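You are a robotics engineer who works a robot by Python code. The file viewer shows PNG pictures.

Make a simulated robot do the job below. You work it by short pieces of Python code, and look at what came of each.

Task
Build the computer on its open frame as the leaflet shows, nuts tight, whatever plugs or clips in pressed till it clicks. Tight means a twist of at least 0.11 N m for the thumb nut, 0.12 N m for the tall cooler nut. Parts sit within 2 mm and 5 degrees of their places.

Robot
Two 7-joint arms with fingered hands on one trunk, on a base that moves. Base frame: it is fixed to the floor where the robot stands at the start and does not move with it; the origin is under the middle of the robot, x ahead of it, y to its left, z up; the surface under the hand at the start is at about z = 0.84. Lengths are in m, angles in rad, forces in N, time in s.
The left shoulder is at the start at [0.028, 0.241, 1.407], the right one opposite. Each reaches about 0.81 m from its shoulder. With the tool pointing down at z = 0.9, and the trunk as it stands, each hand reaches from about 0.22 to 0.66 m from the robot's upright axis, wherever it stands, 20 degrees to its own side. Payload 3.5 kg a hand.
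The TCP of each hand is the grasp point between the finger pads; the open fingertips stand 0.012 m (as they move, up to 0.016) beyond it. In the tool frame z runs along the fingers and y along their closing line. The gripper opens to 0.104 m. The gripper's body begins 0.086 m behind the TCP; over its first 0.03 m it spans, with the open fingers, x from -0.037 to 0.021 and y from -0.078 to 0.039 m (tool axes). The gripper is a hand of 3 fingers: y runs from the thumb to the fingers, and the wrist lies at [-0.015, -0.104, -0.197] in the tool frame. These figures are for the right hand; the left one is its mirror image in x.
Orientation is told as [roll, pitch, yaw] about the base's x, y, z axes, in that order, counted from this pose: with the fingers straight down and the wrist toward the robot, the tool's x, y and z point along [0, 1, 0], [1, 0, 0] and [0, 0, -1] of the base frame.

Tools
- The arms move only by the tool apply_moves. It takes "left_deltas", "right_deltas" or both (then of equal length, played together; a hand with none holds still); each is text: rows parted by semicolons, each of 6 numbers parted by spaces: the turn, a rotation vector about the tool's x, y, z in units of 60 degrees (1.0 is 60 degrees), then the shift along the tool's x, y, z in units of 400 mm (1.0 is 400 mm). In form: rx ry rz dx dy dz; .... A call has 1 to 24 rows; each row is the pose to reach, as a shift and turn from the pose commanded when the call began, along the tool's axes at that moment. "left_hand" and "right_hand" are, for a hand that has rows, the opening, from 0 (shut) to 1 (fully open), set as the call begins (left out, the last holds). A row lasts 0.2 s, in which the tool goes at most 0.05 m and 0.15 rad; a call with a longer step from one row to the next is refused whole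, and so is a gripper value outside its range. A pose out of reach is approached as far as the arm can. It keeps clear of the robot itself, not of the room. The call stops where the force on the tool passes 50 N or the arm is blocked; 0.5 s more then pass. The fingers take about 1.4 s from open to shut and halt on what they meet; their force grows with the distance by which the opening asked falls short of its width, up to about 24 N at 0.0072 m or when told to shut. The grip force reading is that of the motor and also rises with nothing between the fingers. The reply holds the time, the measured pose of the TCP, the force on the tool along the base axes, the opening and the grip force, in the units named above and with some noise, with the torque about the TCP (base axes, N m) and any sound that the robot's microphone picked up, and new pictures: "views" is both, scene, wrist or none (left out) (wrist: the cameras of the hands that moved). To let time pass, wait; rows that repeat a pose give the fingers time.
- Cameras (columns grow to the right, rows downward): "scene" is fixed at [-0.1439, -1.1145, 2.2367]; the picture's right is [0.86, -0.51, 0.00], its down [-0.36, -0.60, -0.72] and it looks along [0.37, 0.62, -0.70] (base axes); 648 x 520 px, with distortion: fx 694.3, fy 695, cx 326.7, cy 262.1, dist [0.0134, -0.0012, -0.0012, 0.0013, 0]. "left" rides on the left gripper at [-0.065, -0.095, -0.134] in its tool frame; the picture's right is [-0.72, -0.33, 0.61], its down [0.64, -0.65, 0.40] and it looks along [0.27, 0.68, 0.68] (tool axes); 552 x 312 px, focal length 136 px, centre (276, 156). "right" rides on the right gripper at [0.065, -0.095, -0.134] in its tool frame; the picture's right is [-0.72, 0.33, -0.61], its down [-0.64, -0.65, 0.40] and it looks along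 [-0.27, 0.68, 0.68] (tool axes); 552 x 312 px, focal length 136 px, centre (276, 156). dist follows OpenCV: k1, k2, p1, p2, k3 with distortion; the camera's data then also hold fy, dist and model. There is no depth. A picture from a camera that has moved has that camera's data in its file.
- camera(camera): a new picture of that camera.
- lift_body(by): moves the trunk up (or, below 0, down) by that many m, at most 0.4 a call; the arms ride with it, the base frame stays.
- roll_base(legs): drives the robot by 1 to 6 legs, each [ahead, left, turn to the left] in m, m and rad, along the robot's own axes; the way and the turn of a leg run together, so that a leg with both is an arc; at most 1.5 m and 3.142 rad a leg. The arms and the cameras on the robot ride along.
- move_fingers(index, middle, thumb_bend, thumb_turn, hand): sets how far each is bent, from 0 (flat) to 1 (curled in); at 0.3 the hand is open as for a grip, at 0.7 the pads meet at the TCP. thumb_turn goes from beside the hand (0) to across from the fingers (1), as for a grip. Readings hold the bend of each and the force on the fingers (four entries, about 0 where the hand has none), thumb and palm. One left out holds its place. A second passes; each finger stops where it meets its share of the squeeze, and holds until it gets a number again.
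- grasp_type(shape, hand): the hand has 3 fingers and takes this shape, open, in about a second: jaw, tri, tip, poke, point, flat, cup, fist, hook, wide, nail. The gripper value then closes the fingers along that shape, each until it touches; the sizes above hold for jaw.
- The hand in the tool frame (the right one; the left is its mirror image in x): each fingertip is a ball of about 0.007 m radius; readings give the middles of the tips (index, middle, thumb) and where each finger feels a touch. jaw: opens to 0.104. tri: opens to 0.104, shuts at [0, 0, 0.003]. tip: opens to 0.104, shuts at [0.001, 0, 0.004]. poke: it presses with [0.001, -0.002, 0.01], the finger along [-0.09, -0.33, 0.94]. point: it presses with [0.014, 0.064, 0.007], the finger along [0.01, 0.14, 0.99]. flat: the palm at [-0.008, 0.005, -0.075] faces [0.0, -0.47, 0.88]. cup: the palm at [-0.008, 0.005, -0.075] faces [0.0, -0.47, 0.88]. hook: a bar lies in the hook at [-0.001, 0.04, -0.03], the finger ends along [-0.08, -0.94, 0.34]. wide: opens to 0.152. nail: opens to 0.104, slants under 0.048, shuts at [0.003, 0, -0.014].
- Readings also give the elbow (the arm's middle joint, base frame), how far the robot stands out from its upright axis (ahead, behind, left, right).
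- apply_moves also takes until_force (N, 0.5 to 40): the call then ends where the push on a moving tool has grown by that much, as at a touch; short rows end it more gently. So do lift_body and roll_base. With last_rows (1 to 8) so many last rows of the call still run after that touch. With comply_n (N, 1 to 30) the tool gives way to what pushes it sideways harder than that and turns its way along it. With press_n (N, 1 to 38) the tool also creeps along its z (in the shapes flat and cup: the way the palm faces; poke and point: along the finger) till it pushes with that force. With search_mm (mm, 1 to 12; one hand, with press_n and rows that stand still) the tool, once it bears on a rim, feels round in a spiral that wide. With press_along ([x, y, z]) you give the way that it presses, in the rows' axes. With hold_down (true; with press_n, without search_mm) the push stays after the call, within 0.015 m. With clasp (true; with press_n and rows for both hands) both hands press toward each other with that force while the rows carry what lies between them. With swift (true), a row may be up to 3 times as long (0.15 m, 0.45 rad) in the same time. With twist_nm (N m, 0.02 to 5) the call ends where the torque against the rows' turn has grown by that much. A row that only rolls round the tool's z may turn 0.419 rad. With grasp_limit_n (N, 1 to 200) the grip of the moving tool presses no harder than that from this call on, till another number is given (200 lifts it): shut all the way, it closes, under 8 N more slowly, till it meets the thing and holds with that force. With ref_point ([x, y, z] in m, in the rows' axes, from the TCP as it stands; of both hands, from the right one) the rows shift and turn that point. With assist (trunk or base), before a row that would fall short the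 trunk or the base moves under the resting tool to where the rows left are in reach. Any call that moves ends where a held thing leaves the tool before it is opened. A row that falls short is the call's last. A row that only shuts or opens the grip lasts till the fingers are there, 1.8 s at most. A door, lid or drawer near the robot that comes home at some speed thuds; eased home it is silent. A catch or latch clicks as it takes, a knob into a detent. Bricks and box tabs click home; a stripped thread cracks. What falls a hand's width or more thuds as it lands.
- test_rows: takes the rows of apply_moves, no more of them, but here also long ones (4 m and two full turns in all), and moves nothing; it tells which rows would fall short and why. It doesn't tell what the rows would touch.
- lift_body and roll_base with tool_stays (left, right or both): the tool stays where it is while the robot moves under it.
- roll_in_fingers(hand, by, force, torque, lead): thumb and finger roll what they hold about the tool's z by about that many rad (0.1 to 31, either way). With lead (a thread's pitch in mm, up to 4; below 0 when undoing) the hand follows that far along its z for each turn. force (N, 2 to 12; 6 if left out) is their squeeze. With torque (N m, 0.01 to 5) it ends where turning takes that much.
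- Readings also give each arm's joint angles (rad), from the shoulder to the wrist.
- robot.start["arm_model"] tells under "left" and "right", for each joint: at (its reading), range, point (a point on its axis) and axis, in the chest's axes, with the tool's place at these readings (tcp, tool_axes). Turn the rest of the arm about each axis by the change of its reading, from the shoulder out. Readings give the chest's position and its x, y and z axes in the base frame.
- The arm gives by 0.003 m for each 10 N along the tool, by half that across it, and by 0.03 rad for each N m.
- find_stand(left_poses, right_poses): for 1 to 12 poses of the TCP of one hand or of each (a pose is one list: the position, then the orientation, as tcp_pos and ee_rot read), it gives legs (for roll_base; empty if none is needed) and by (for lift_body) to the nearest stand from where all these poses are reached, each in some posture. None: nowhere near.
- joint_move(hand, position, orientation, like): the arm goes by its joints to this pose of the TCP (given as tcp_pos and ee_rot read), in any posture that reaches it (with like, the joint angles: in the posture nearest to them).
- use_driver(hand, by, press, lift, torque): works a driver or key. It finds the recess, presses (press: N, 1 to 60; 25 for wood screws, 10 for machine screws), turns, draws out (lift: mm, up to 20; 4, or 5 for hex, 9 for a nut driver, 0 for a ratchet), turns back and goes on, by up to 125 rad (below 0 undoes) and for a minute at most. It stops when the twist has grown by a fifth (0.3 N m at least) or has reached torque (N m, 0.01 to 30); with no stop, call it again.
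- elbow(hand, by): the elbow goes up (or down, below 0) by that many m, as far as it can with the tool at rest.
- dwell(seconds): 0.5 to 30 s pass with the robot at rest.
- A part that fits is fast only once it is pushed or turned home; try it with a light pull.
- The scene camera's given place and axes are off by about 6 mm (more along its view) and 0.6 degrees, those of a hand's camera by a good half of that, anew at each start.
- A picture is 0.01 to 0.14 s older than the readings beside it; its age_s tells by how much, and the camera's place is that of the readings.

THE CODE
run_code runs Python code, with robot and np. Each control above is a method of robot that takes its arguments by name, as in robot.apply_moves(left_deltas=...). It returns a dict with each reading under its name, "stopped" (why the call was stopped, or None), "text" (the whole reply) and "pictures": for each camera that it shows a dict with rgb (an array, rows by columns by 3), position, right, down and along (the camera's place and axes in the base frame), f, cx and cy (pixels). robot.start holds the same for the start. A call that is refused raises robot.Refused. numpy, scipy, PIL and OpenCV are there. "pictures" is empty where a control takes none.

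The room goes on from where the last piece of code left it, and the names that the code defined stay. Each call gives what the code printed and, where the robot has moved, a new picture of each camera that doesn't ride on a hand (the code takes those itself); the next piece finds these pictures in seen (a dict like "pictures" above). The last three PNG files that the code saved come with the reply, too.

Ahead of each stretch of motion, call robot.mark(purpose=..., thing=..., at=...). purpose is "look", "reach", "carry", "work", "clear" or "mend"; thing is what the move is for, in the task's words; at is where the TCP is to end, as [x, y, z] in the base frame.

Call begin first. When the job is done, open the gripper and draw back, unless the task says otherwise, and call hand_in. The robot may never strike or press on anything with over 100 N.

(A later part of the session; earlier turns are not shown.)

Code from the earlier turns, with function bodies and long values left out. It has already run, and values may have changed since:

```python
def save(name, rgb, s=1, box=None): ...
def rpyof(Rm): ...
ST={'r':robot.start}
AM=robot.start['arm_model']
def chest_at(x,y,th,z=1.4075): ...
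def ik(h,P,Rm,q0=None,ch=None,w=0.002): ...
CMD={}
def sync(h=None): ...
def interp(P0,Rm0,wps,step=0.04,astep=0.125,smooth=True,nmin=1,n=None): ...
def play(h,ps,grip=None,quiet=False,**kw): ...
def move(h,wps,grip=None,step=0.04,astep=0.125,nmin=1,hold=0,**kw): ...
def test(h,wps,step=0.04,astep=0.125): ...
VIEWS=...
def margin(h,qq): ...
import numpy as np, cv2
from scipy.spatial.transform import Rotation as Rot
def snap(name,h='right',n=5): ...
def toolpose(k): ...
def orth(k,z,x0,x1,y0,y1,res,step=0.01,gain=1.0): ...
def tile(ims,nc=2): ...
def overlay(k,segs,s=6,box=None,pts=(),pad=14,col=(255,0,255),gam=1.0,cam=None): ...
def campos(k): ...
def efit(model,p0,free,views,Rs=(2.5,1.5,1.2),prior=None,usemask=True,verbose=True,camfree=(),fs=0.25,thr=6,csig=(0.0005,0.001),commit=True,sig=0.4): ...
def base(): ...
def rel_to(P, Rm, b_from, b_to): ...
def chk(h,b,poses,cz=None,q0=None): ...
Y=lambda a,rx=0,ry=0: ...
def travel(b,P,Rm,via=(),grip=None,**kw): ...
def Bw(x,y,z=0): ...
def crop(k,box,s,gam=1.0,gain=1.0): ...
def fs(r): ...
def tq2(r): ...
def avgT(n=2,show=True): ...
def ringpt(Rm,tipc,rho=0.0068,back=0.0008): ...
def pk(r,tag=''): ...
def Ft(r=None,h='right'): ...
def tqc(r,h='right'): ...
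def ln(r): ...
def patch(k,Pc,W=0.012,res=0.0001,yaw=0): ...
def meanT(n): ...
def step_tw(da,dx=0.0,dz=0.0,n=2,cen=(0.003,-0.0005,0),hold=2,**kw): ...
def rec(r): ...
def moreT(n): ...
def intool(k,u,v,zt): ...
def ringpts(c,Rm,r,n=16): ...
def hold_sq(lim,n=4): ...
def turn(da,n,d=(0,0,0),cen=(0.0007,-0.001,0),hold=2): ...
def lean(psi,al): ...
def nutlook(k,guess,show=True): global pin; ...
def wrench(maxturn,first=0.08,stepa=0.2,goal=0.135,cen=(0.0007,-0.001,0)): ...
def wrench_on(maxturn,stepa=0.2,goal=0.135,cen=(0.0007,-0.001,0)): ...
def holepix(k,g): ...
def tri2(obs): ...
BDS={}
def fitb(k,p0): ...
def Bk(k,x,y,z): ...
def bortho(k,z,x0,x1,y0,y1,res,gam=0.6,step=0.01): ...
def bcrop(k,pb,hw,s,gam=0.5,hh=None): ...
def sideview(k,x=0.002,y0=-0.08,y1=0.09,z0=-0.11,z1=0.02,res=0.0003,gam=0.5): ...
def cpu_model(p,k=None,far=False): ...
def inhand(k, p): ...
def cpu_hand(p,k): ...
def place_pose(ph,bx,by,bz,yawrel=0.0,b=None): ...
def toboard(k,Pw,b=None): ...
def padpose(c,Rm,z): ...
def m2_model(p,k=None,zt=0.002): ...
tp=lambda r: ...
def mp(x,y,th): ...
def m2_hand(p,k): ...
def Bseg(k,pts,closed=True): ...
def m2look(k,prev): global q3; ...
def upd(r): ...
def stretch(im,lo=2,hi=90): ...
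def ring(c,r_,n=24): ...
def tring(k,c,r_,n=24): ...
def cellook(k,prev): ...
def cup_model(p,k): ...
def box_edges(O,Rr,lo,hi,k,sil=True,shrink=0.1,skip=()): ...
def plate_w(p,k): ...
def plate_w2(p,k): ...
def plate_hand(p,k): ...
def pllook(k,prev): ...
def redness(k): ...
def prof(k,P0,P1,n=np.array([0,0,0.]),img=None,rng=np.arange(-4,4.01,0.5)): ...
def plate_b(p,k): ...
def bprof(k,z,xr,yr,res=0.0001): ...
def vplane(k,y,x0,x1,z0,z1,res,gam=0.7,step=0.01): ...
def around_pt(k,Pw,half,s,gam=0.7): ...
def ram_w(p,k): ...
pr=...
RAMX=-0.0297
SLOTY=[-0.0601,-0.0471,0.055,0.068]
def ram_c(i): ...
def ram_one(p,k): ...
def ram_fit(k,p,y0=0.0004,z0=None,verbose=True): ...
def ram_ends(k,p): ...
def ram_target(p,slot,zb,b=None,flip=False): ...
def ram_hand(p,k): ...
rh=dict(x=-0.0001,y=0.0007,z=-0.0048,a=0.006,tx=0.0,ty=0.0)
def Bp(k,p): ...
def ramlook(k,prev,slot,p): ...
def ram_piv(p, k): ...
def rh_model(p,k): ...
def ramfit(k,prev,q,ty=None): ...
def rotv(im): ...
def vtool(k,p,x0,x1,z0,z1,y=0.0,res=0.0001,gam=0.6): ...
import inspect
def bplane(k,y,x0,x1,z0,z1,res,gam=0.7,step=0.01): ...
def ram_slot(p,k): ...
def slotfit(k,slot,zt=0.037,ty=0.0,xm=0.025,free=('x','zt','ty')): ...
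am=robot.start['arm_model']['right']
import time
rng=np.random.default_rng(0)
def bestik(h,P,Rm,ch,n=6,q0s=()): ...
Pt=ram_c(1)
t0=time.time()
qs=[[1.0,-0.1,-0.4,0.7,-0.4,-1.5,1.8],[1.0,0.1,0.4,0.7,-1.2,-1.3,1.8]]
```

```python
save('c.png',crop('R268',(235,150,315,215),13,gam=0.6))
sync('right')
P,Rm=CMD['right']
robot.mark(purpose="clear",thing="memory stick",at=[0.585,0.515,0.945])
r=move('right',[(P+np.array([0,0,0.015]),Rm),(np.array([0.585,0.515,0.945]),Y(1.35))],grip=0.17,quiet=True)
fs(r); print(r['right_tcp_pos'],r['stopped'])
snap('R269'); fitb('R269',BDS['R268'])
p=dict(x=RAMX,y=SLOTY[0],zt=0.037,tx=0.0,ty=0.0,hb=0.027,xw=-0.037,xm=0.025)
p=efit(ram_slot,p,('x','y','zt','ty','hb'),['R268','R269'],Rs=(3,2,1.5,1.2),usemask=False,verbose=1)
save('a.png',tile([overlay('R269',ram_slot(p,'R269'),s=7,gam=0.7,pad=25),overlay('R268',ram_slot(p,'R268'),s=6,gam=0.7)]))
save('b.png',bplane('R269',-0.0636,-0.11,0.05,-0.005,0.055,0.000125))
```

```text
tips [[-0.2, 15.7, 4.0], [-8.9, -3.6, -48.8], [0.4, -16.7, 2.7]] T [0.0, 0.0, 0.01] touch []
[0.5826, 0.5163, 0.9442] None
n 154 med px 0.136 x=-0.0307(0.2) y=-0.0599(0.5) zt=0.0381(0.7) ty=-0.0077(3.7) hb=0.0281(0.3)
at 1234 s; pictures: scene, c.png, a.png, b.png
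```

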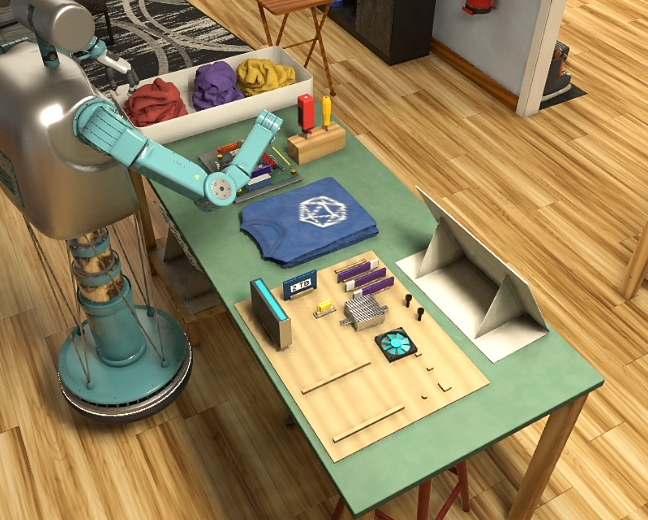

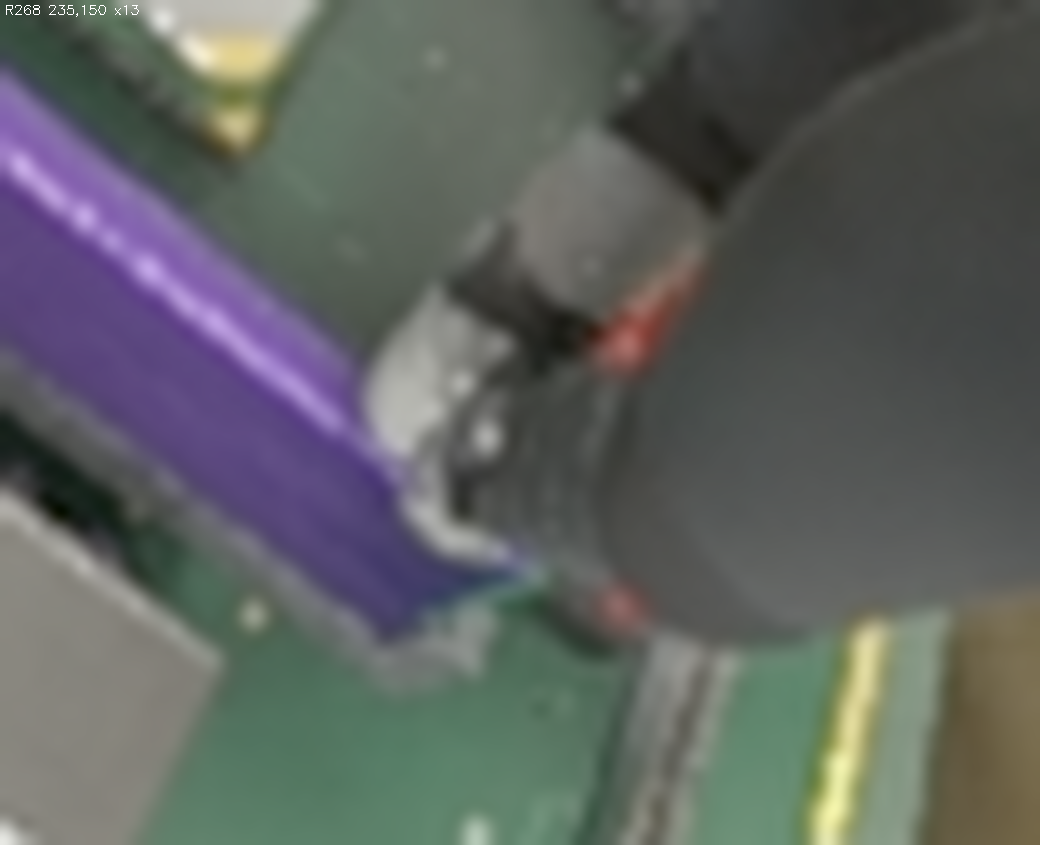

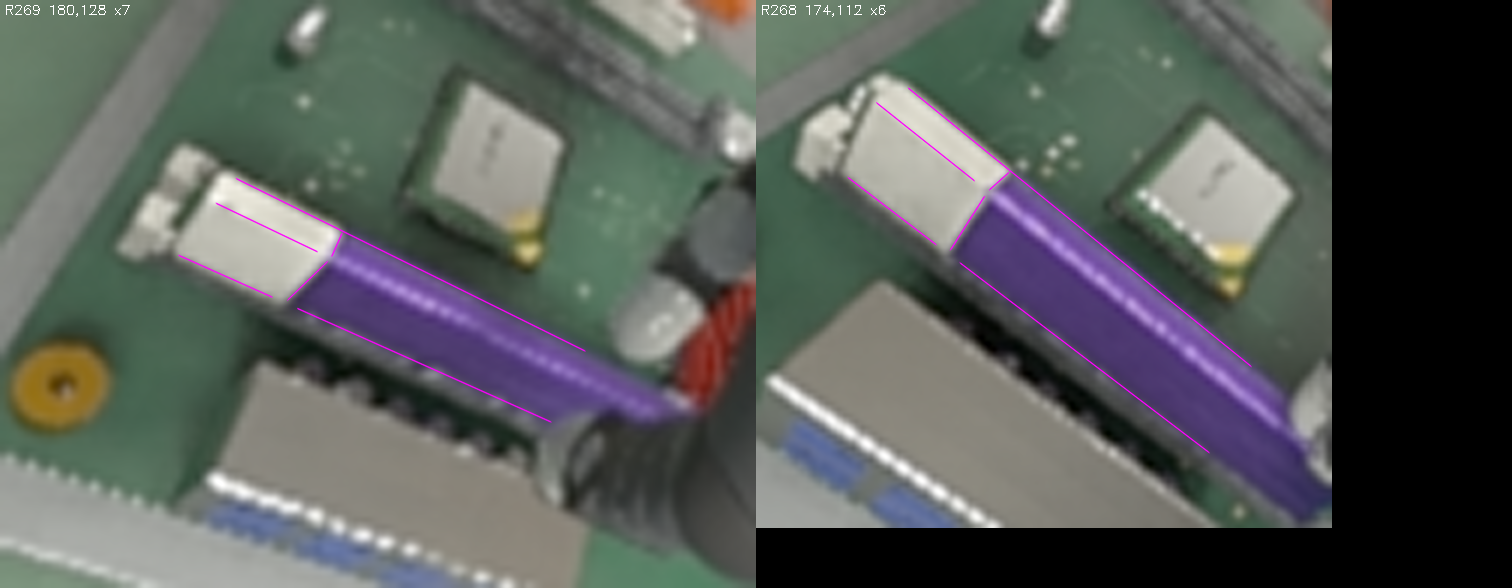

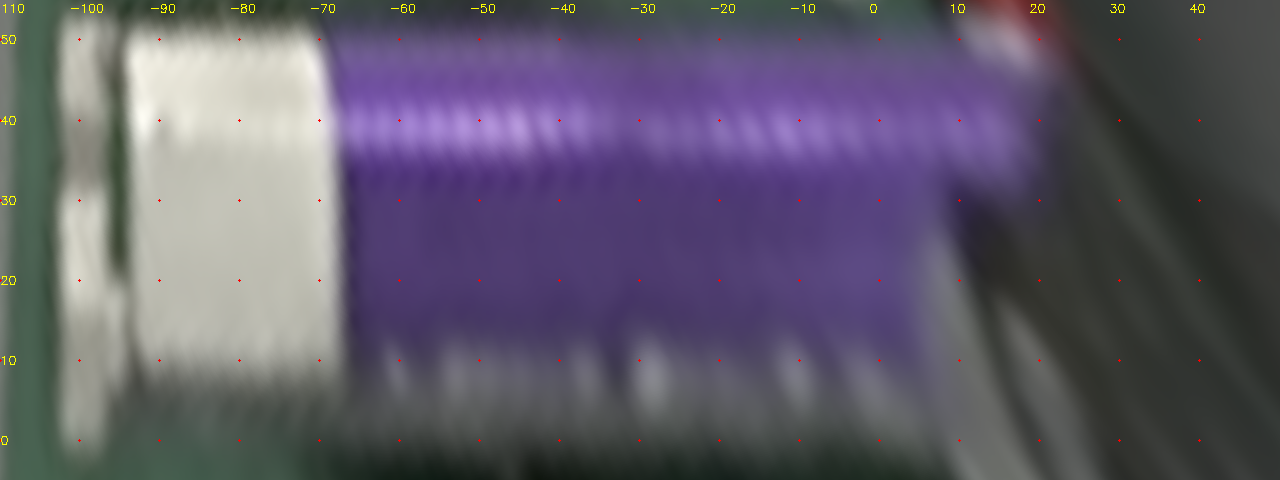

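```python
def ballsegs(k,tips,r=0.007):
    P,Rm=toolpose(k); cp=campos(k); d={}
    for i,t in enumerate(tips):
        c=P+Rm@np.array(t); v=c-cp; v/=np.linalg.norm(v)
        a=np.cross(v,[0,0,1]); a/=np.linalg.norm(a); b=np.cross(v,a)
        pts=[c+r*(np.cos(t_)*a+np.sin(t_)*b) for t_ in np.linspace(0,2*np.pi,25)]
        for j in range(24): d[f'{i}_{j}']=np.array([pts[j],pts[j+1]])
        print(np.round(toboard(k,c)*1e3,1))
    return d
im1=overlay('R268',ballsegs('R268',[(0.0018,0.0027,0.0037),(-0.006,-0.001,0.0022)]),s=13,box=(245,160,295,205),gam=0.6)
im2=overlay('R269',ballsegs('R269',[(-0.0002,0.0157,0.004),(0.0004,-0.0167,0.0027)]),s=13,box=(245,160,295,205),gam=0.6)
save('a.png',tile([im1,im2]))
```

```text
[ 12.4 -57.2  40.6]
[ 20.2 -60.8  42.1]
[-14.8 -68.3  77. ]
[-23.1 -99.6  78.4]
at 1234 s; pictures: a.png
```

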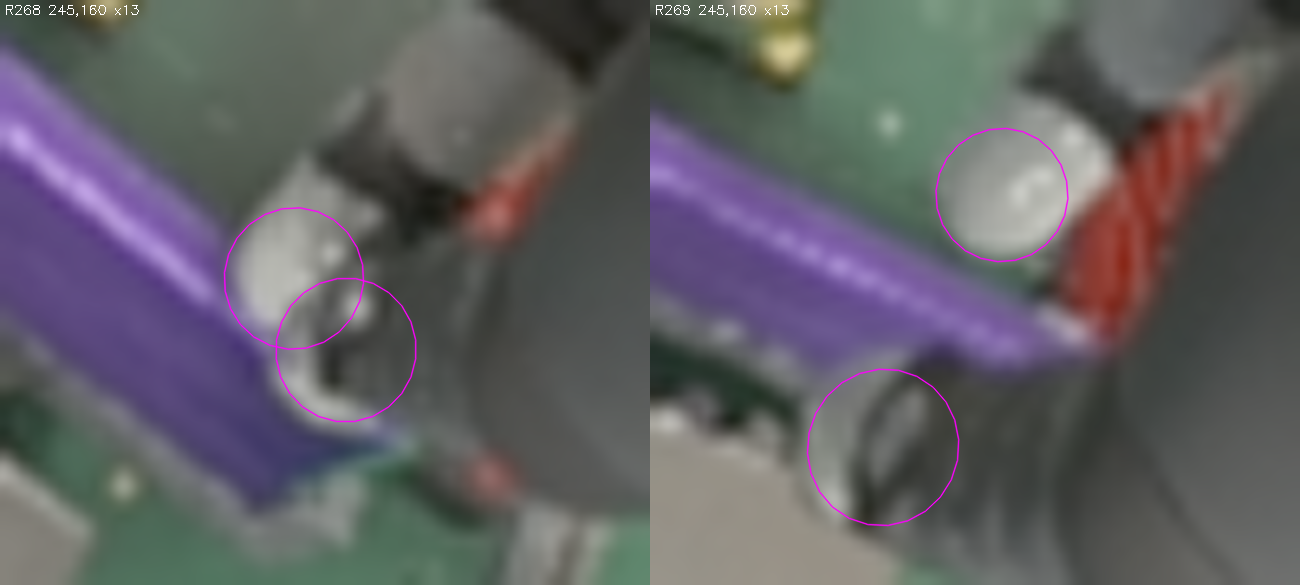

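```python
bT=(0.06,0.42,0.25)
psi=-np.pi/2+pr['a']
Pa=ram_c(1)+np.array([0,0,0.055]); print(Pa,psi)
Pm,Rm_=rel_to(Pa,Y(psi),bT,base()) 
print(Pm,rpyof(Rm_))
Pm2,Rm2=rel_to(Pa,Y(psi),base(),bT); print(Pm2,rpyof(Rm2))
via=[(np.array([0.60,0.35,0.96]),Y(-0.1))]
print(test('right',via+[(Pm,Rm_)])['text'] )
```

```text
[0.6413 0.0209 0.9354] -1.5897605584017647
[ 0.6872 -0.131   0.9354] [ 0.      0.     -1.5418]
[0.6026 0.1749 0.9354] [ 0.      0.     -1.6378]
Traceback (most recent call last):
  File "code395", line 9, in <module>
    print(test('right',via+[(Pm,Rm_)])['text'] )
          ~~~~~~~~~~~~~~~~~~~~~~~~~~~~^^^^^^^^
TypeError: string indices must be integers, not 'str'
at 1234 s; pictures: scene
```

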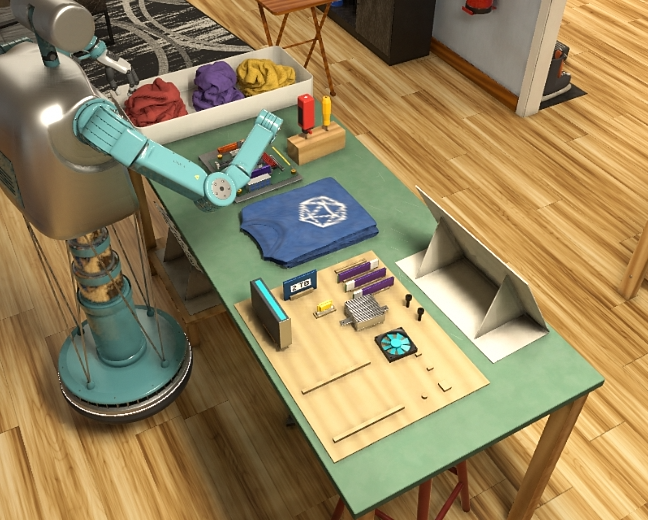

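```python
print(test('right',via+[(Pm2,Rm2)],astep=0.145))
print(test('right',via+[(Pm2,Rm2),(Pm2+np.array([0,0,-0.06]),Rm2)],astep=0.3,step=0.1))
chk('right',base(),interp(*CMD['right'],via+[(Pm2,Rm2),(Pm2+np.array([0,0,-0.06]),Rm2)],step=0.1,astep=0.4))
```

```text
every row is in reach
right fingertips at the last pose, as now bent (base frame): [[0.601, 0.159, 0.932], [0.594, 0.179, 0.984], [0.604, 0.192, 0.933]]
every row is in reach
right fingertips at the last pose, as now bent (base frame): [[0.601, 0.158, 0.872], [0.594, 0.179, 0.924], [0.603, 0.191, 0.873]]
   [0.589 0.474 0.949] err 0.0 [ 0.6   0.62 -0.46  1.58  1.03 -1.26 -0.4 ] marg 0.75 elb [0.31 0.24 1.09]
   [0.592 0.433 0.952] err 0.0 [ 0.48  0.66 -0.35  1.72  0.81 -1.26 -0.04] marg 0.74 elb [0.28 0.22 1.08]
   [0.596 0.393 0.956] err 0.0 [ 0.4   0.65 -0.26  1.81  0.58 -1.34  0.29] marg 0.67 elb [0.27 0.22 1.07]
   [0.6   0.352 0.96 ] err 0.0 [ 0.37  0.63 -0.2   1.84  0.37 -1.46  0.57] marg 0.54 elb [0.26 0.23 1.06]
   [0.601 0.311 0.954] err 0.0 [ 0.37  0.58 -0.16  1.8   0.17 -1.59  0.81] marg 0.42 elb [0.26 0.24 1.05]
   [0.601 0.27  0.949] err 0.0 [ 0.4   0.54 -0.13  1.71  0.01 -1.7   1.03] marg 0.3 elb [0.27 0.25 1.05]
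   [0.602 0.229 0.943] err 0.0 [ 0.48  0.5  -0.09  1.55 -0.12 -1.8   1.23] marg 0.2 elb [0.29 0.26 1.06]
   [0.602 0.188 0.937] err 0.0 [ 0.59  0.48 -0.05  1.32 -0.22 -1.87  1.43] marg 0.14 elb [0.31 0.27 1.07]
   [0.603 0.175 0.875] err 0.0 [ 0.61  0.44 -0.05  1.06 -0.26 -1.71  1.59] marg 0.3 elb [0.31 0.28 1.07]
at 1234 s; pictures: scene
```

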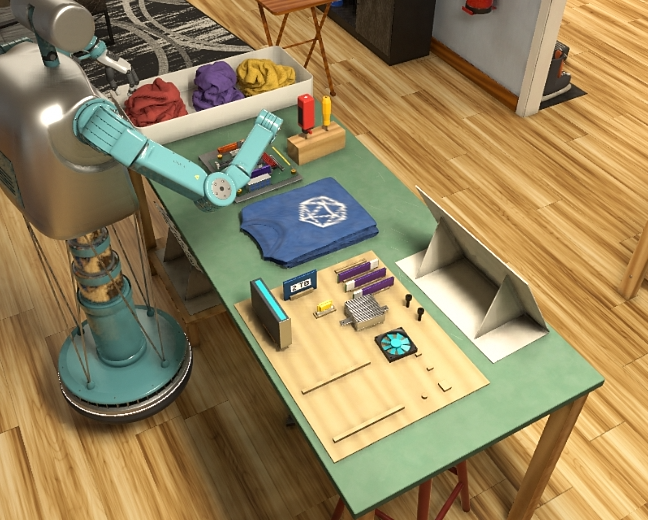

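```python
Pa=ram_c(1)+np.array([0,0,0.042])
robot.mark(purpose="reach",thing="memory stick",at=list(ram_c(1)+np.array([0,0,-0.004])))
upd(robot.grasp_type(shape='jaw',hand='right'))
travel(bT,Pa,Y(psi),via=via,grip=0.2,astep=0.145,quiet=True)
r=ST['r']; fs(r); print(r['right_tcp_pos'],r['right_ee_rot'],base(),r['right_joint angles'])
snap('R270')
save('a.png',crop('R270',(130,60,400,290),5,gam=0.7))
save('b.png',orth('R270',0.8804,0.55,0.73,-0.08,0.06,0.0002))
```

```text
Traceback (most recent call last):
  File "code397", line 5, in <module>
    travel(bT,Pa,Y(psi),via=via,grip=0.2,astep=0.145,quiet=True)
    ~~~~~~^^^^^^^^^^^^^^^^^^^^^^^^^^^^^^^^^^^^^^^^^^^^^^^^^^^^^^
  File "code67", line 4, in travel
    Pm,Rm_=rel_to(P,Rm,base(),np.array(b)); r=move('right',list(via)+[(Pm,Rm_)],grip=grip,quiet=True,**kw)
                                              ~~~~^^^^^^^^^^^^^^^^^^^^^^^^^^^^^^^^^^^^^^^^^^^^^^^^^^^^^^^^
TypeError: move() got multiple values for keyword argument 'quiet'
at 1235 s; pictures: scene
```

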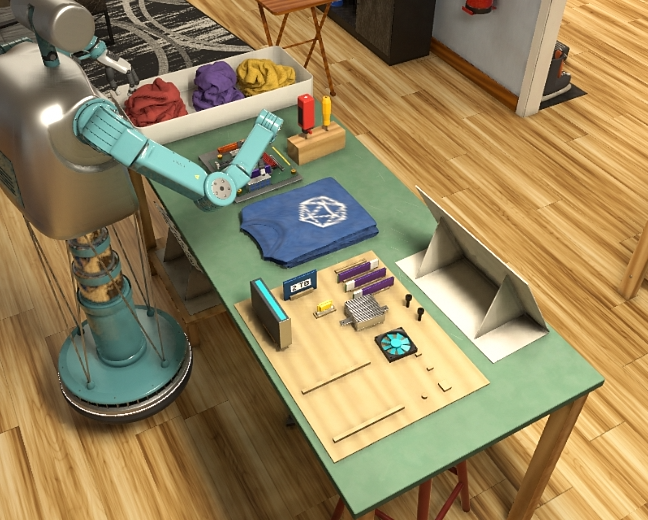

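```python
travel(bT,Pa,Y(psi),via=via,grip=0.2,astep=0.145)
r=ST['r']; fs(r); print(r['right_tcp_pos'],r['right_ee_rot'],base(),r['right_joint angles'])
snap('R270')
save('a.png',crop('R270',(130,60,400,290),5,gam=0.7))
save('b.png',orth('R270',0.8804,0.55,0.73,-0.08,0.06,0.0002))
```

```text
base [0.0556, 0.425, 0.243] stop None
    right P [0.638  0.0216 0.9218] rpy [ 0.001 -0.001 -1.591] F [1.0, -0.4, -0.1] T [0.04, -0.01, -0.01] w 0.0208 gf 0.1 [0.0, 0.0, 0.0, 0.0, 0.0, 0.0]
   tips [[6.5, 17.4, 3.5], [-11.1, 17.1, 3.7], [0.6, -18.6, 3.2]] T [0.04, -0.01, -0.01] touch []
[0.638, 0.0216, 0.9218] [0.001, -0.001, -1.591] [0.0556 0.425  0.243 ] [0.614, 0.508, -0.052, 1.286, -0.195, -1.883, 1.539]
at 1243 s; pictures: scene, a.png, b.png
```

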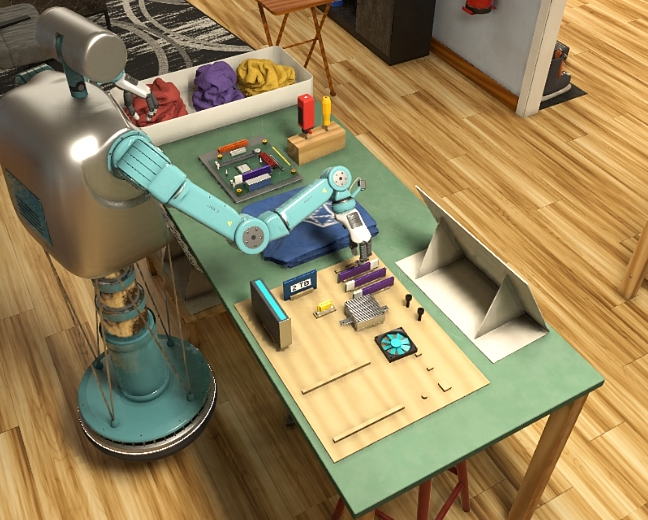

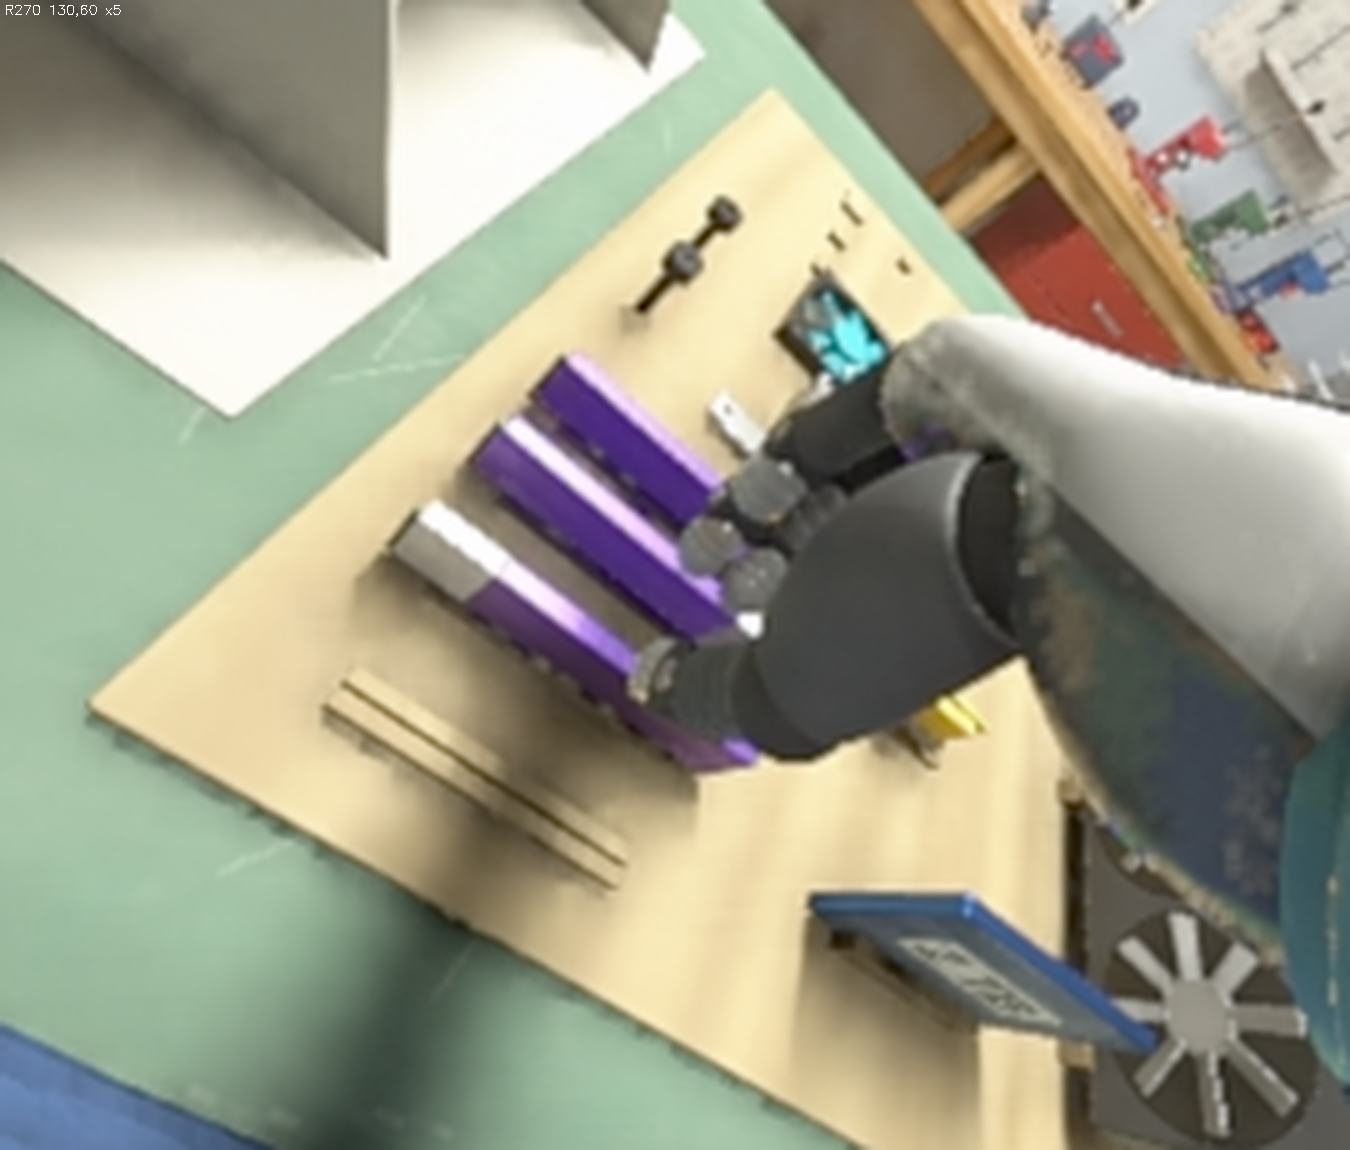

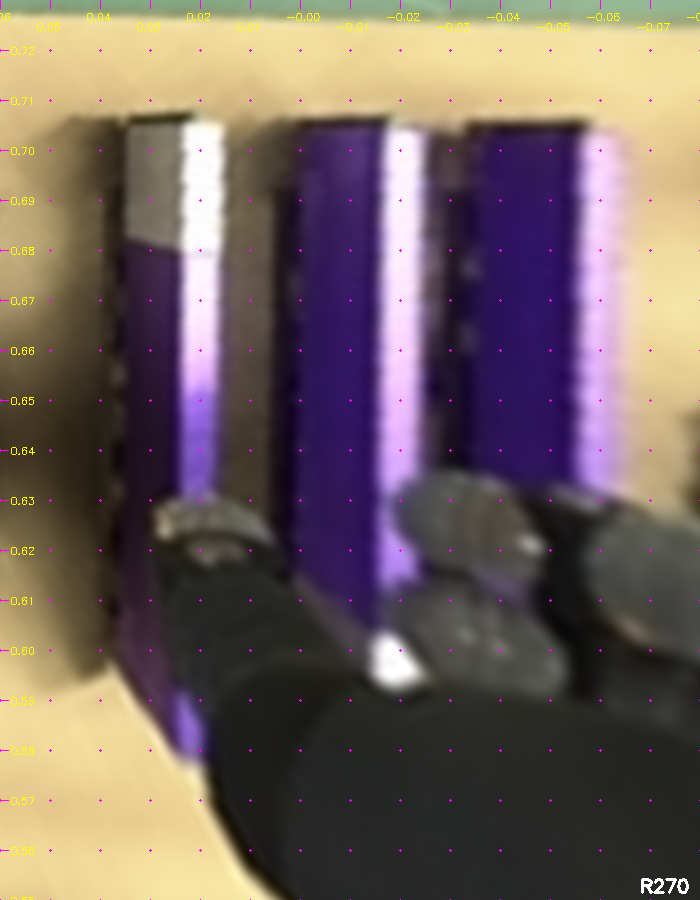

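```python
Pg=np.array([0.6409,0.0199,0.8742])
r=move('right',[(Pg+np.array([0,0,0.02]),Y(psi)),(Pg,Y(psi))],step=0.018,hold=1,quiet=True)
print(r['right_tcp_pos'],r['right_ee_rot'],r['right_wrist_force'],r['stopped'])
snap('R271')
def stick_mid(k):
    return orth(k,0.8804,0.56,0.72,0.0,0.045,0.00015)
save('b.png',stick_mid('R271'))
```

```text
[0.6416, 0.0204, 0.877] [0.0, -0.005, -1.592] [-0.8, 2.6, 1.8] None
at 1244 s; pictures: scene, b.png
```

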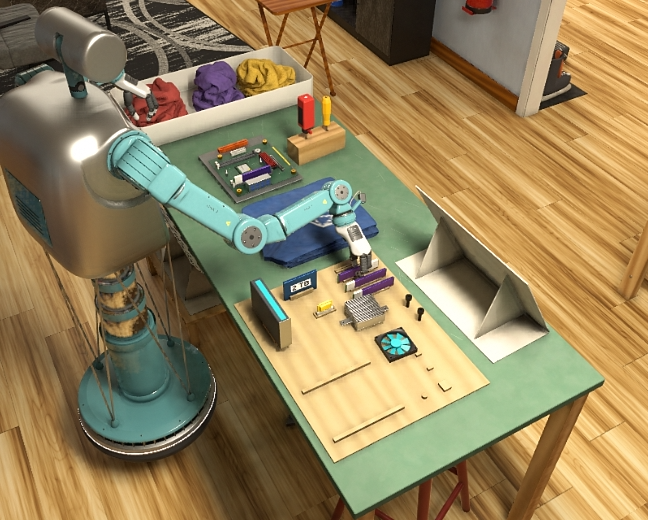

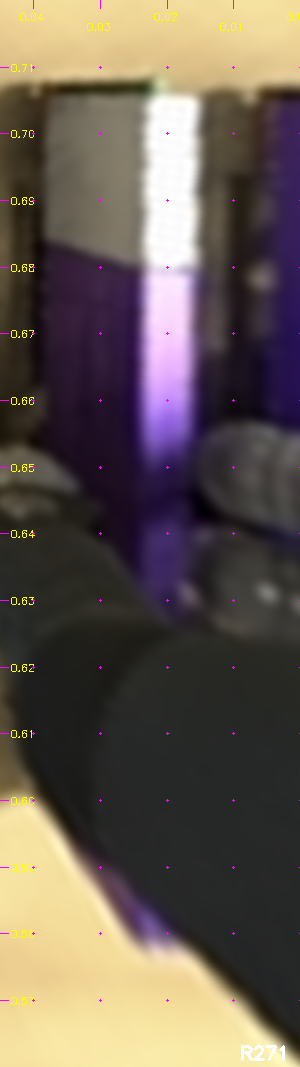

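```python
r=ST['r']; fs(r); print(r['right_finger forces'], r.get('right_mean force'), r['right_joint angles'])
r=robot.camera(camera='right'); print(r['text'][:600])
save('a.png',crop('R271',(215,120,325,215),10,gam=0.6))
```

```text
tips [[6.5, 17.4, 3.5], [-11.4, 15.1, 3.3], [0.6, -18.6, 3.2]] T [-0.14, 0.01, -0.05] touch [None, [-11.2, 37.1, -4.2], None]
[0.1, 3.1, 0.0, 0.1, 0.0, 0.0] None [0.604, 0.471, -0.061, 1.145, -0.218, -1.744, 1.597]
taken
at 1244 s; pictures: a.png
```

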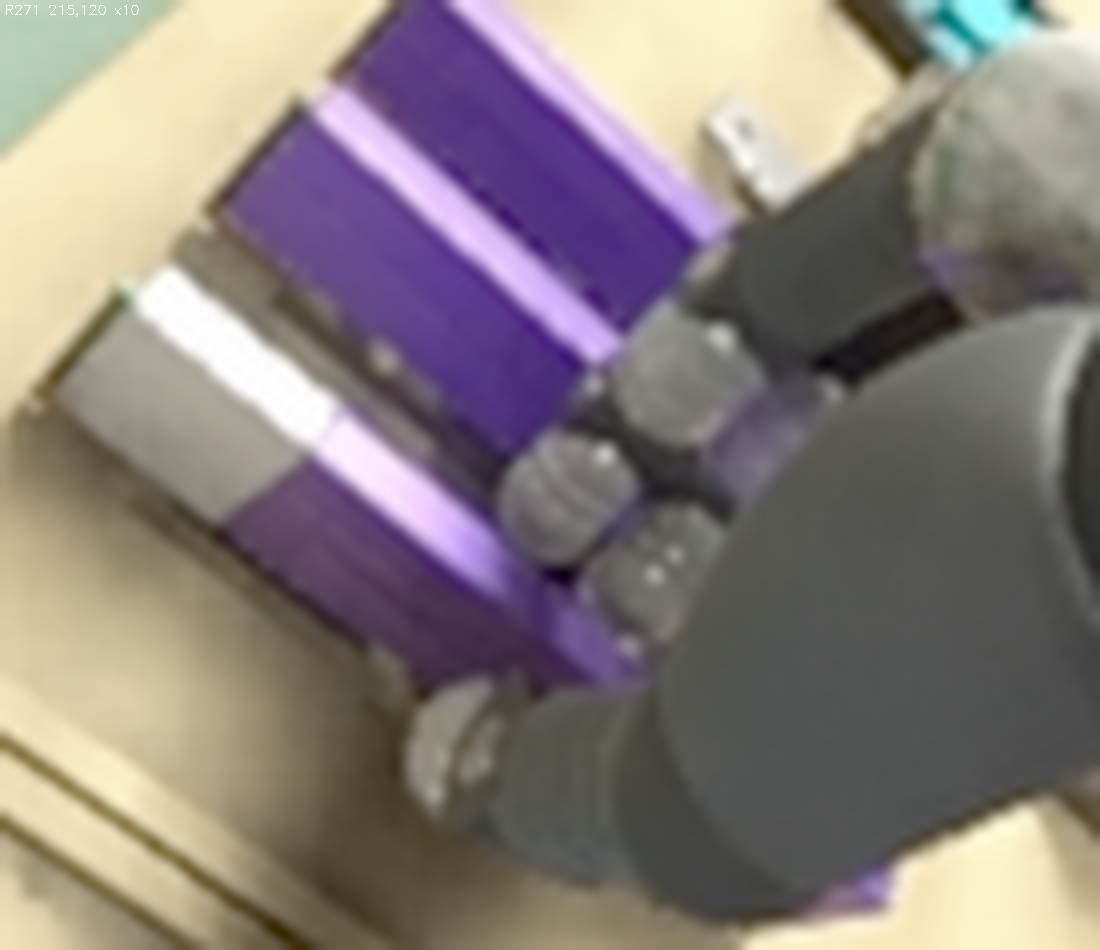

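```python
P,Rm=CMD['right']
r=play('right',[(P,Rm)]*3,grip=0.0,grasp_limit_n=14,quiet=True)
fs(r); print(r['right_tcp_pos'],r['right_wrist_force'],r['right_finger forces'],r['right_gripper_width'])
robot.mark(purpose="carry",thing="memory stick",at=list(Bw(RAMX,SLOTY[2],0.04)))
r=move('right',[(P+np.array([0,0,0.05]),Rm)],step=0.015,quiet=True)
fs(r); print(r['right_tcp_pos'],r['right_wrist_force'],r['right_finger forces'],r['right_gripper_width'])
snap('R272')
q2=dict(rh); q2['z']=-0.006
q2=efit(ram_hand,q2,('x','y','z','ty','a'),['R272'],Rs=(3,2,1.5,1.2),usemask=False,verbose=1)
save('a.png',tile([overlay('R272',ram_hand(q2,'R272'),s=7,box=(205,130,310,222),gam=0.7),crop('R272',(205,130,310,222),7,gam=0.7)]))
```

```text
tips [[4.3, 7.5, 4.1], [-11.1, 7.8, 4.3], [-0.4, -8.7, 3.1]] T [0.02, 0.02, 0.03] touch [[5.4, 2.4, 3.7], [-11.1, 3.2, 4.3], [0.0, -3.4, 2.5]]
[0.6406, 0.0201, 0.8747] [0.4, -0.1, 0.2] [8.1, 5.8, 0.0, 0.1, 13.8, 0.1] 0.0014
   tips [[6.8, 7.6, 2.9], [-10.2, 7.5, 3.5], [-0.4, -8.7, 3.1]] T [-0.01, -0.02, 0.01] touch [[7.3, 3.3, 3.9], [-10.2, 3.5, 3.8], [-0.1, -3.9, 3.8]]
[0.6414, 0.0199, 0.926] [-0.7, -0.7, 0.0] [8.4, 5.4, 0.1, 0.0, 13.7, 0.1] 0.0014
n 61 med px 0.143 x=0.0033(0.2) y=-0.0019(0.4) z=-0.0087(0.6) ty=0.0448(9.4) a=-0.0177(5.6)
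at 1247 s; pictures: scene, a.png
```

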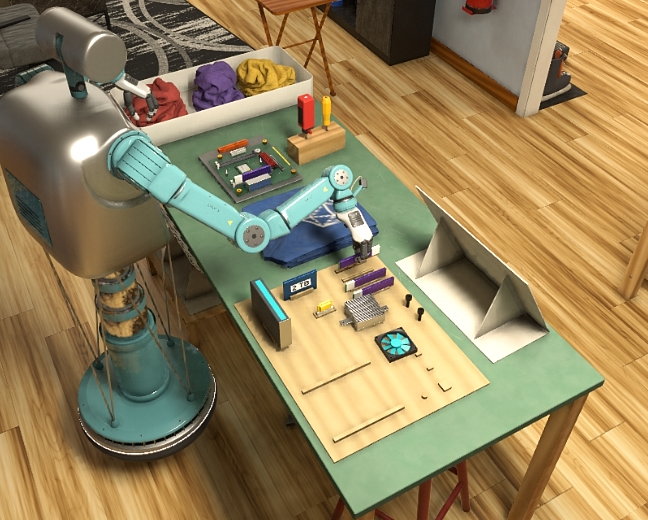

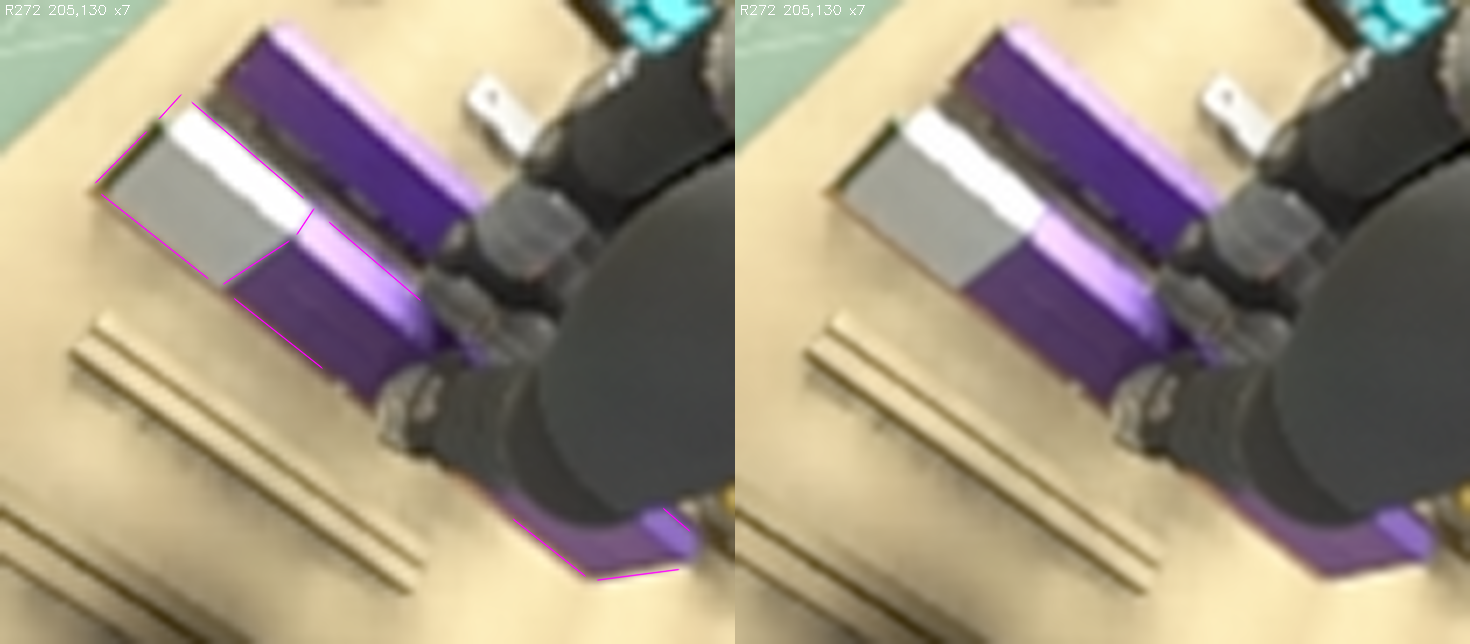

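```python
q2=dict(x=0.0007,y=-0.0005,z=-0.0058,a=0.0,tx=0.0,ty=0.0)
Pt2,Rt2=ram_target(q2,2,0.055); print(Pt2,rpyof(Rt2))
bF=(0.04,0.655,0.22)
Pm,Rm_=rel_to(Pt2,Rt2,base(),np.array(bF)); print(Pm,rpyof(Rm_))
via=[(np.array([0.615,0.2,0.965]),Y(0.0))]
chk('right',base(),interp(*CMD['right'],via+[(Pm,Rm_),(Pm+np.array([0,0,-0.055]),Rm_)],step=0.1,astep=0.4))
print(test('right',via+[(Pm,Rm_),(Pm+np.array([0,0,-0.055]),Rm_)],astep=0.3,step=0.1))
```

```text
[0.5695 0.6539 0.9464] [0.     0.     1.5909]
[0.5884 0.432  0.9464] [0.     0.     1.6149]
   [0.635 0.063 0.934] err 0.0 [ 0.49  0.52 -0.12  1.49 -0.11 -1.81  1.33] marg 0.2 elb [0.32 0.09 1.06]
   [0.629 0.106 0.944] err 0.0 [ 0.4   0.57 -0.17  1.69  0.02 -1.72  1.12] marg 0.29 elb [0.3  0.07 1.06]
   [0.622 0.149 0.953] err 0.0 [ 0.35  0.63 -0.2   1.83  0.18 -1.6   0.91] marg 0.4 elb [0.29 0.05 1.06]
   [0.616 0.192 0.963] err 0.0 [ 0.35  0.68 -0.23  1.89  0.38 -1.48  0.66] marg 0.53 elb [0.29 0.04 1.07]
   [0.61  0.245 0.961] err 0.0 [ 0.4   0.68 -0.3   1.87  0.57 -1.36  0.37] marg 0.64 elb [0.3  0.04 1.07]
   [0.604 0.3   0.957] err 0.0 [ 0.49  0.64 -0.39  1.78  0.78 -1.29  0.02] marg 0.72 elb [0.32 0.06 1.07]
   [0.597 0.354 0.953] err 0.0 [ 0.61  0.54 -0.48  1.62  0.97 -1.3  -0.36] marg 0.71 elb [0.34 0.09 1.08]
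   [0.591 0.409 0.948] err 0.0 [ 0.76  0.4  -0.57  1.39  1.12 -1.37 -0.75] marg 0.63 elb [0.37 0.14 1.09]
   [0.588 0.432 0.891] err 0.0 [ 0.77  0.3  -0.62  1.13  1.15 -1.31 -1.03] marg 0.7 elb [0.37 0.18 1.09]
right hand would fall short: row 12 (row 12: the arm is stretched; short by 0.027 m and 2.705 rad; another posture of the arm reaches the last pose; with assist the robot looks for a place from which the rows are in reach)
right fingertips at the last pose, as now bent (base frame): [[0.581, 0.438, 0.889], [0.598, 0.44, 0.889], [0.589, 0.423, 0.89]]
at 1247 s; pictures: scene
```

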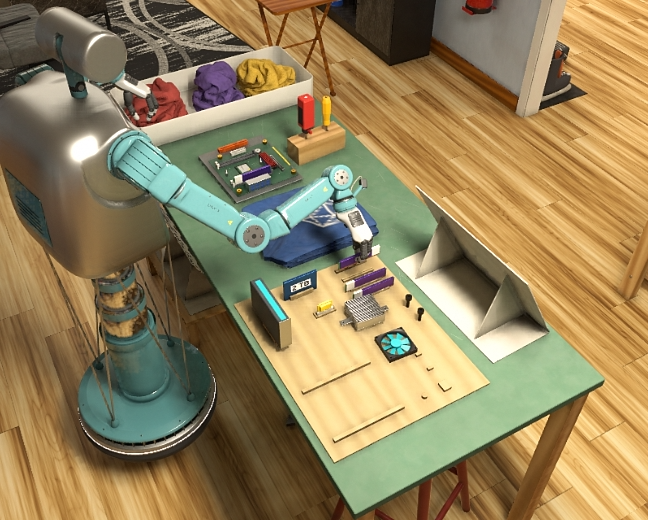

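```python
Pm,Rm_=rel_to(Pt2,Y(1.42),base(),np.array(bF))
t_=test('right',via+[(Pm,Rm_)],astep=0.145); print(t_)
assert t_.startswith('every')
travel(bF,Pt2,Y(1.42),via=via,astep=0.145)
sync('right')
Pt3,Rt3=ram_target(q2,2,0.024)
r=move('right',[(Pt3,Rt3)],step=0.015,astep=0.08,hold=1,quiet=True)
fs(r); print(r['right_tcp_pos'],r['right_ee_rot'],r['right_wrist_force'])
snap('R273'); fitb('R273',BDS['R269'])
q2=efit(ram_hand,q2,('x','y','z','ty','a'),['R273'],Rs=(3,2,1.5,1.2),usemask=False,verbose=1)
print(np.round(1e3*np.array([toboard('R273',e) for e in ram_ends('R273',q2)[0]]),1))
save('a.png',tile([overlay('R273',ram_hand(q2,'R273'),s=7,box=(205,130,310,222),gam=0.7),crop('R273',(205,130,310,222),7,gam=0.7)]))
```

```text
every row is in reach
right fingertips at the last pose, as now bent (base frame): [[0.583, 0.44, 0.944], [0.6, 0.438, 0.944], [0.588, 0.423, 0.945]]
base [0.038, 0.6546, 0.222] stop None
    right P [0.5697 0.6513 0.9484] rpy [0.001 0.    1.421] F [-0.4, 0.2, 1.0] T [-0.02, -0.04, 0.01] w 0.0002 gf 14.1 [7.7, 5.2, 0.0, 0.1, 12.7, 0.0]
   tips [[5.4, 6.7, 3.8], [-11.4, 7.2, 4.1], [-0.4, -8.7, 3.1]] T [-0.01, 0.0, 0.04] touch [[4.5, 2.9, 3.2], [-10.7, 1.8, 3.6], [-0.5, -4.4, 4.0]]
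[0.5702, 0.6527, 0.9155] [0.005, 0.001, 1.591] [0.3, 0.8, -0.7]
n 61 med px 0.17 x=0.0003(0.2) y=-0.0021(0.5) z=-0.0080(0.7) ty=0.0353(10.6) a=0.0210(6.5)
[[-96.7  55.   29.3]
 [ 36.1  52.   23.9]]
at 1256 s; pictures: scene, a.png
```

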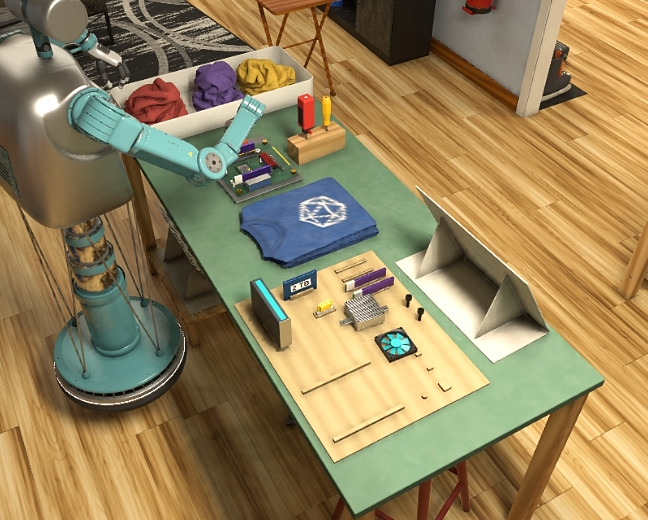

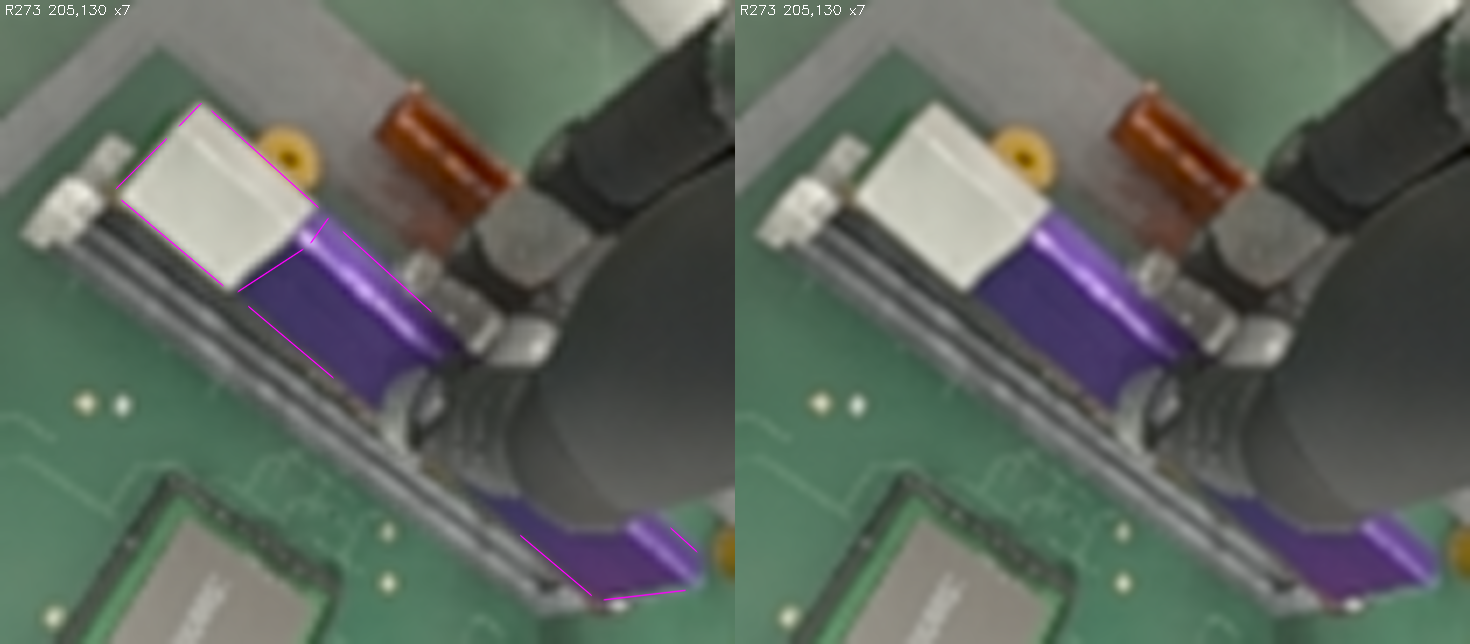

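```python
def ends(k,q): return np.round(1e3*np.array([toboard(k,e) for e in ram_ends(k,q)[0]]),1)
for fr,base_ in [(('x','y','a'),dict(ty=0,z=-0.0057)),(('x','z','a'),dict(ty=0,y=-0.0008)),(('x','z','ty'),dict(a=0,y=-0.0008)),(('x','tx','a'),dict(ty=0,y=-0.0008,z=-0.0057)),(('x','tx','a','y'),dict(ty=0,z=-0.0057))]:
    q=dict(x=0.0005,y=-0.0008,z=-0.0057,a=0.0,tx=0.0,ty=0.0); q.update(base_)
    q=efit(ram_hand,q,fr,['R273'],Rs=(3,2,1.5,1.2),usemask=False,verbose=1); print(ends('R273',q).tolist())
print([k for k in VIEWS if k[0]=='R' and k[1:].isdigit() and int(k[1:])>=249])
for k in ['R251','R252','R253','R254']:
    if k in VIEWS:
        print(k,np.round(toolpose(k)[0],4))
        q=dict(rh)
        try: q=efit(ram_hand,q,('x','y','z','ty','a'),[k],Rs=(3,2,1.5,1.2),usemask=False,verbose=1)
        except Exception as e: print(e)
```

```text
n 59 med px 0.16 x=0.0011(0.2) y=-0.0044(0.1) a=-0.0137(2.5)
[[-96.4, 50.3, 24.6], [36.6, 52.0, 23.9]]
n 59 med px 0.208 x=0.0005(0.2) z=-0.0065(0.3) a=0.0417(4.1)
[[-95.7, 57.6, 25.4], [37.1, 51.8, 24.7]]
n 53 med px 0.135 x=-0.0002(0.2) z=-0.0065(0.2) ty=0.0592(5.5)
[[-97.0, 54.8, 29.3], [35.7, 54.6, 20.8]]
n 60 med px 0.21 x=0.0003(0.2) tx=0.0290(6.6) a=0.0566(2.4)
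[[-95.6, 57.6, 24.6], [37.2, 49.9, 23.9]]
n 59 med px 0.167 x=0.0011(0.2) tx=0.0077(10.1) a=-0.0141(2.5) y=-0.0042(0.2)
[[-96.4, 50.2, 24.6], [36.6, 51.9, 23.9]]
['R249', 'R250', 'R251', 'R252', 'R253', 'R254', 'R255', 'R256', 'R257', 'R258', 'R259', 'R260', 'R261', 'R262', 'R263', 'R264', 'R265', 'R266', 'R267', 'R268', 'R269', 'R270', 'R271', 'R272', 'R273']
R251 [0.6409 0.0611 0.8958]
n 61 med px 0.175 x=0.0002(0.2) y=-0.0009(0.5) z=-0.0068(0.8) ty=0.0740(9.4) a=-0.0488(5.8)
R252 [0.5702 0.5546 0.9443]
n 60 med px 0.102 x=-0.0003(0.2) y=-0.0010(0.4) z=-0.0079(0.7) ty=0.0677(8.2) a=-0.0583(5.1)
R253 [0.572  0.5385 0.9118]
n 60 med px 0.152 x=0.0002(0.2) y=-0.0025(0.4) z=-0.0101(0.7) ty=0.0235(9.5) a=-0.0060(6.1)
R254 [0.571  0.5382 0.9022]
n 63 med px 0.101 x=0.0026(0.1) y=-0.0029(0.4) z=-0.0113(0.6) ty=0.0983(7.5) a=0.0007(4.8)
at 1256 s; pictures: none, as the robot has not moved
```

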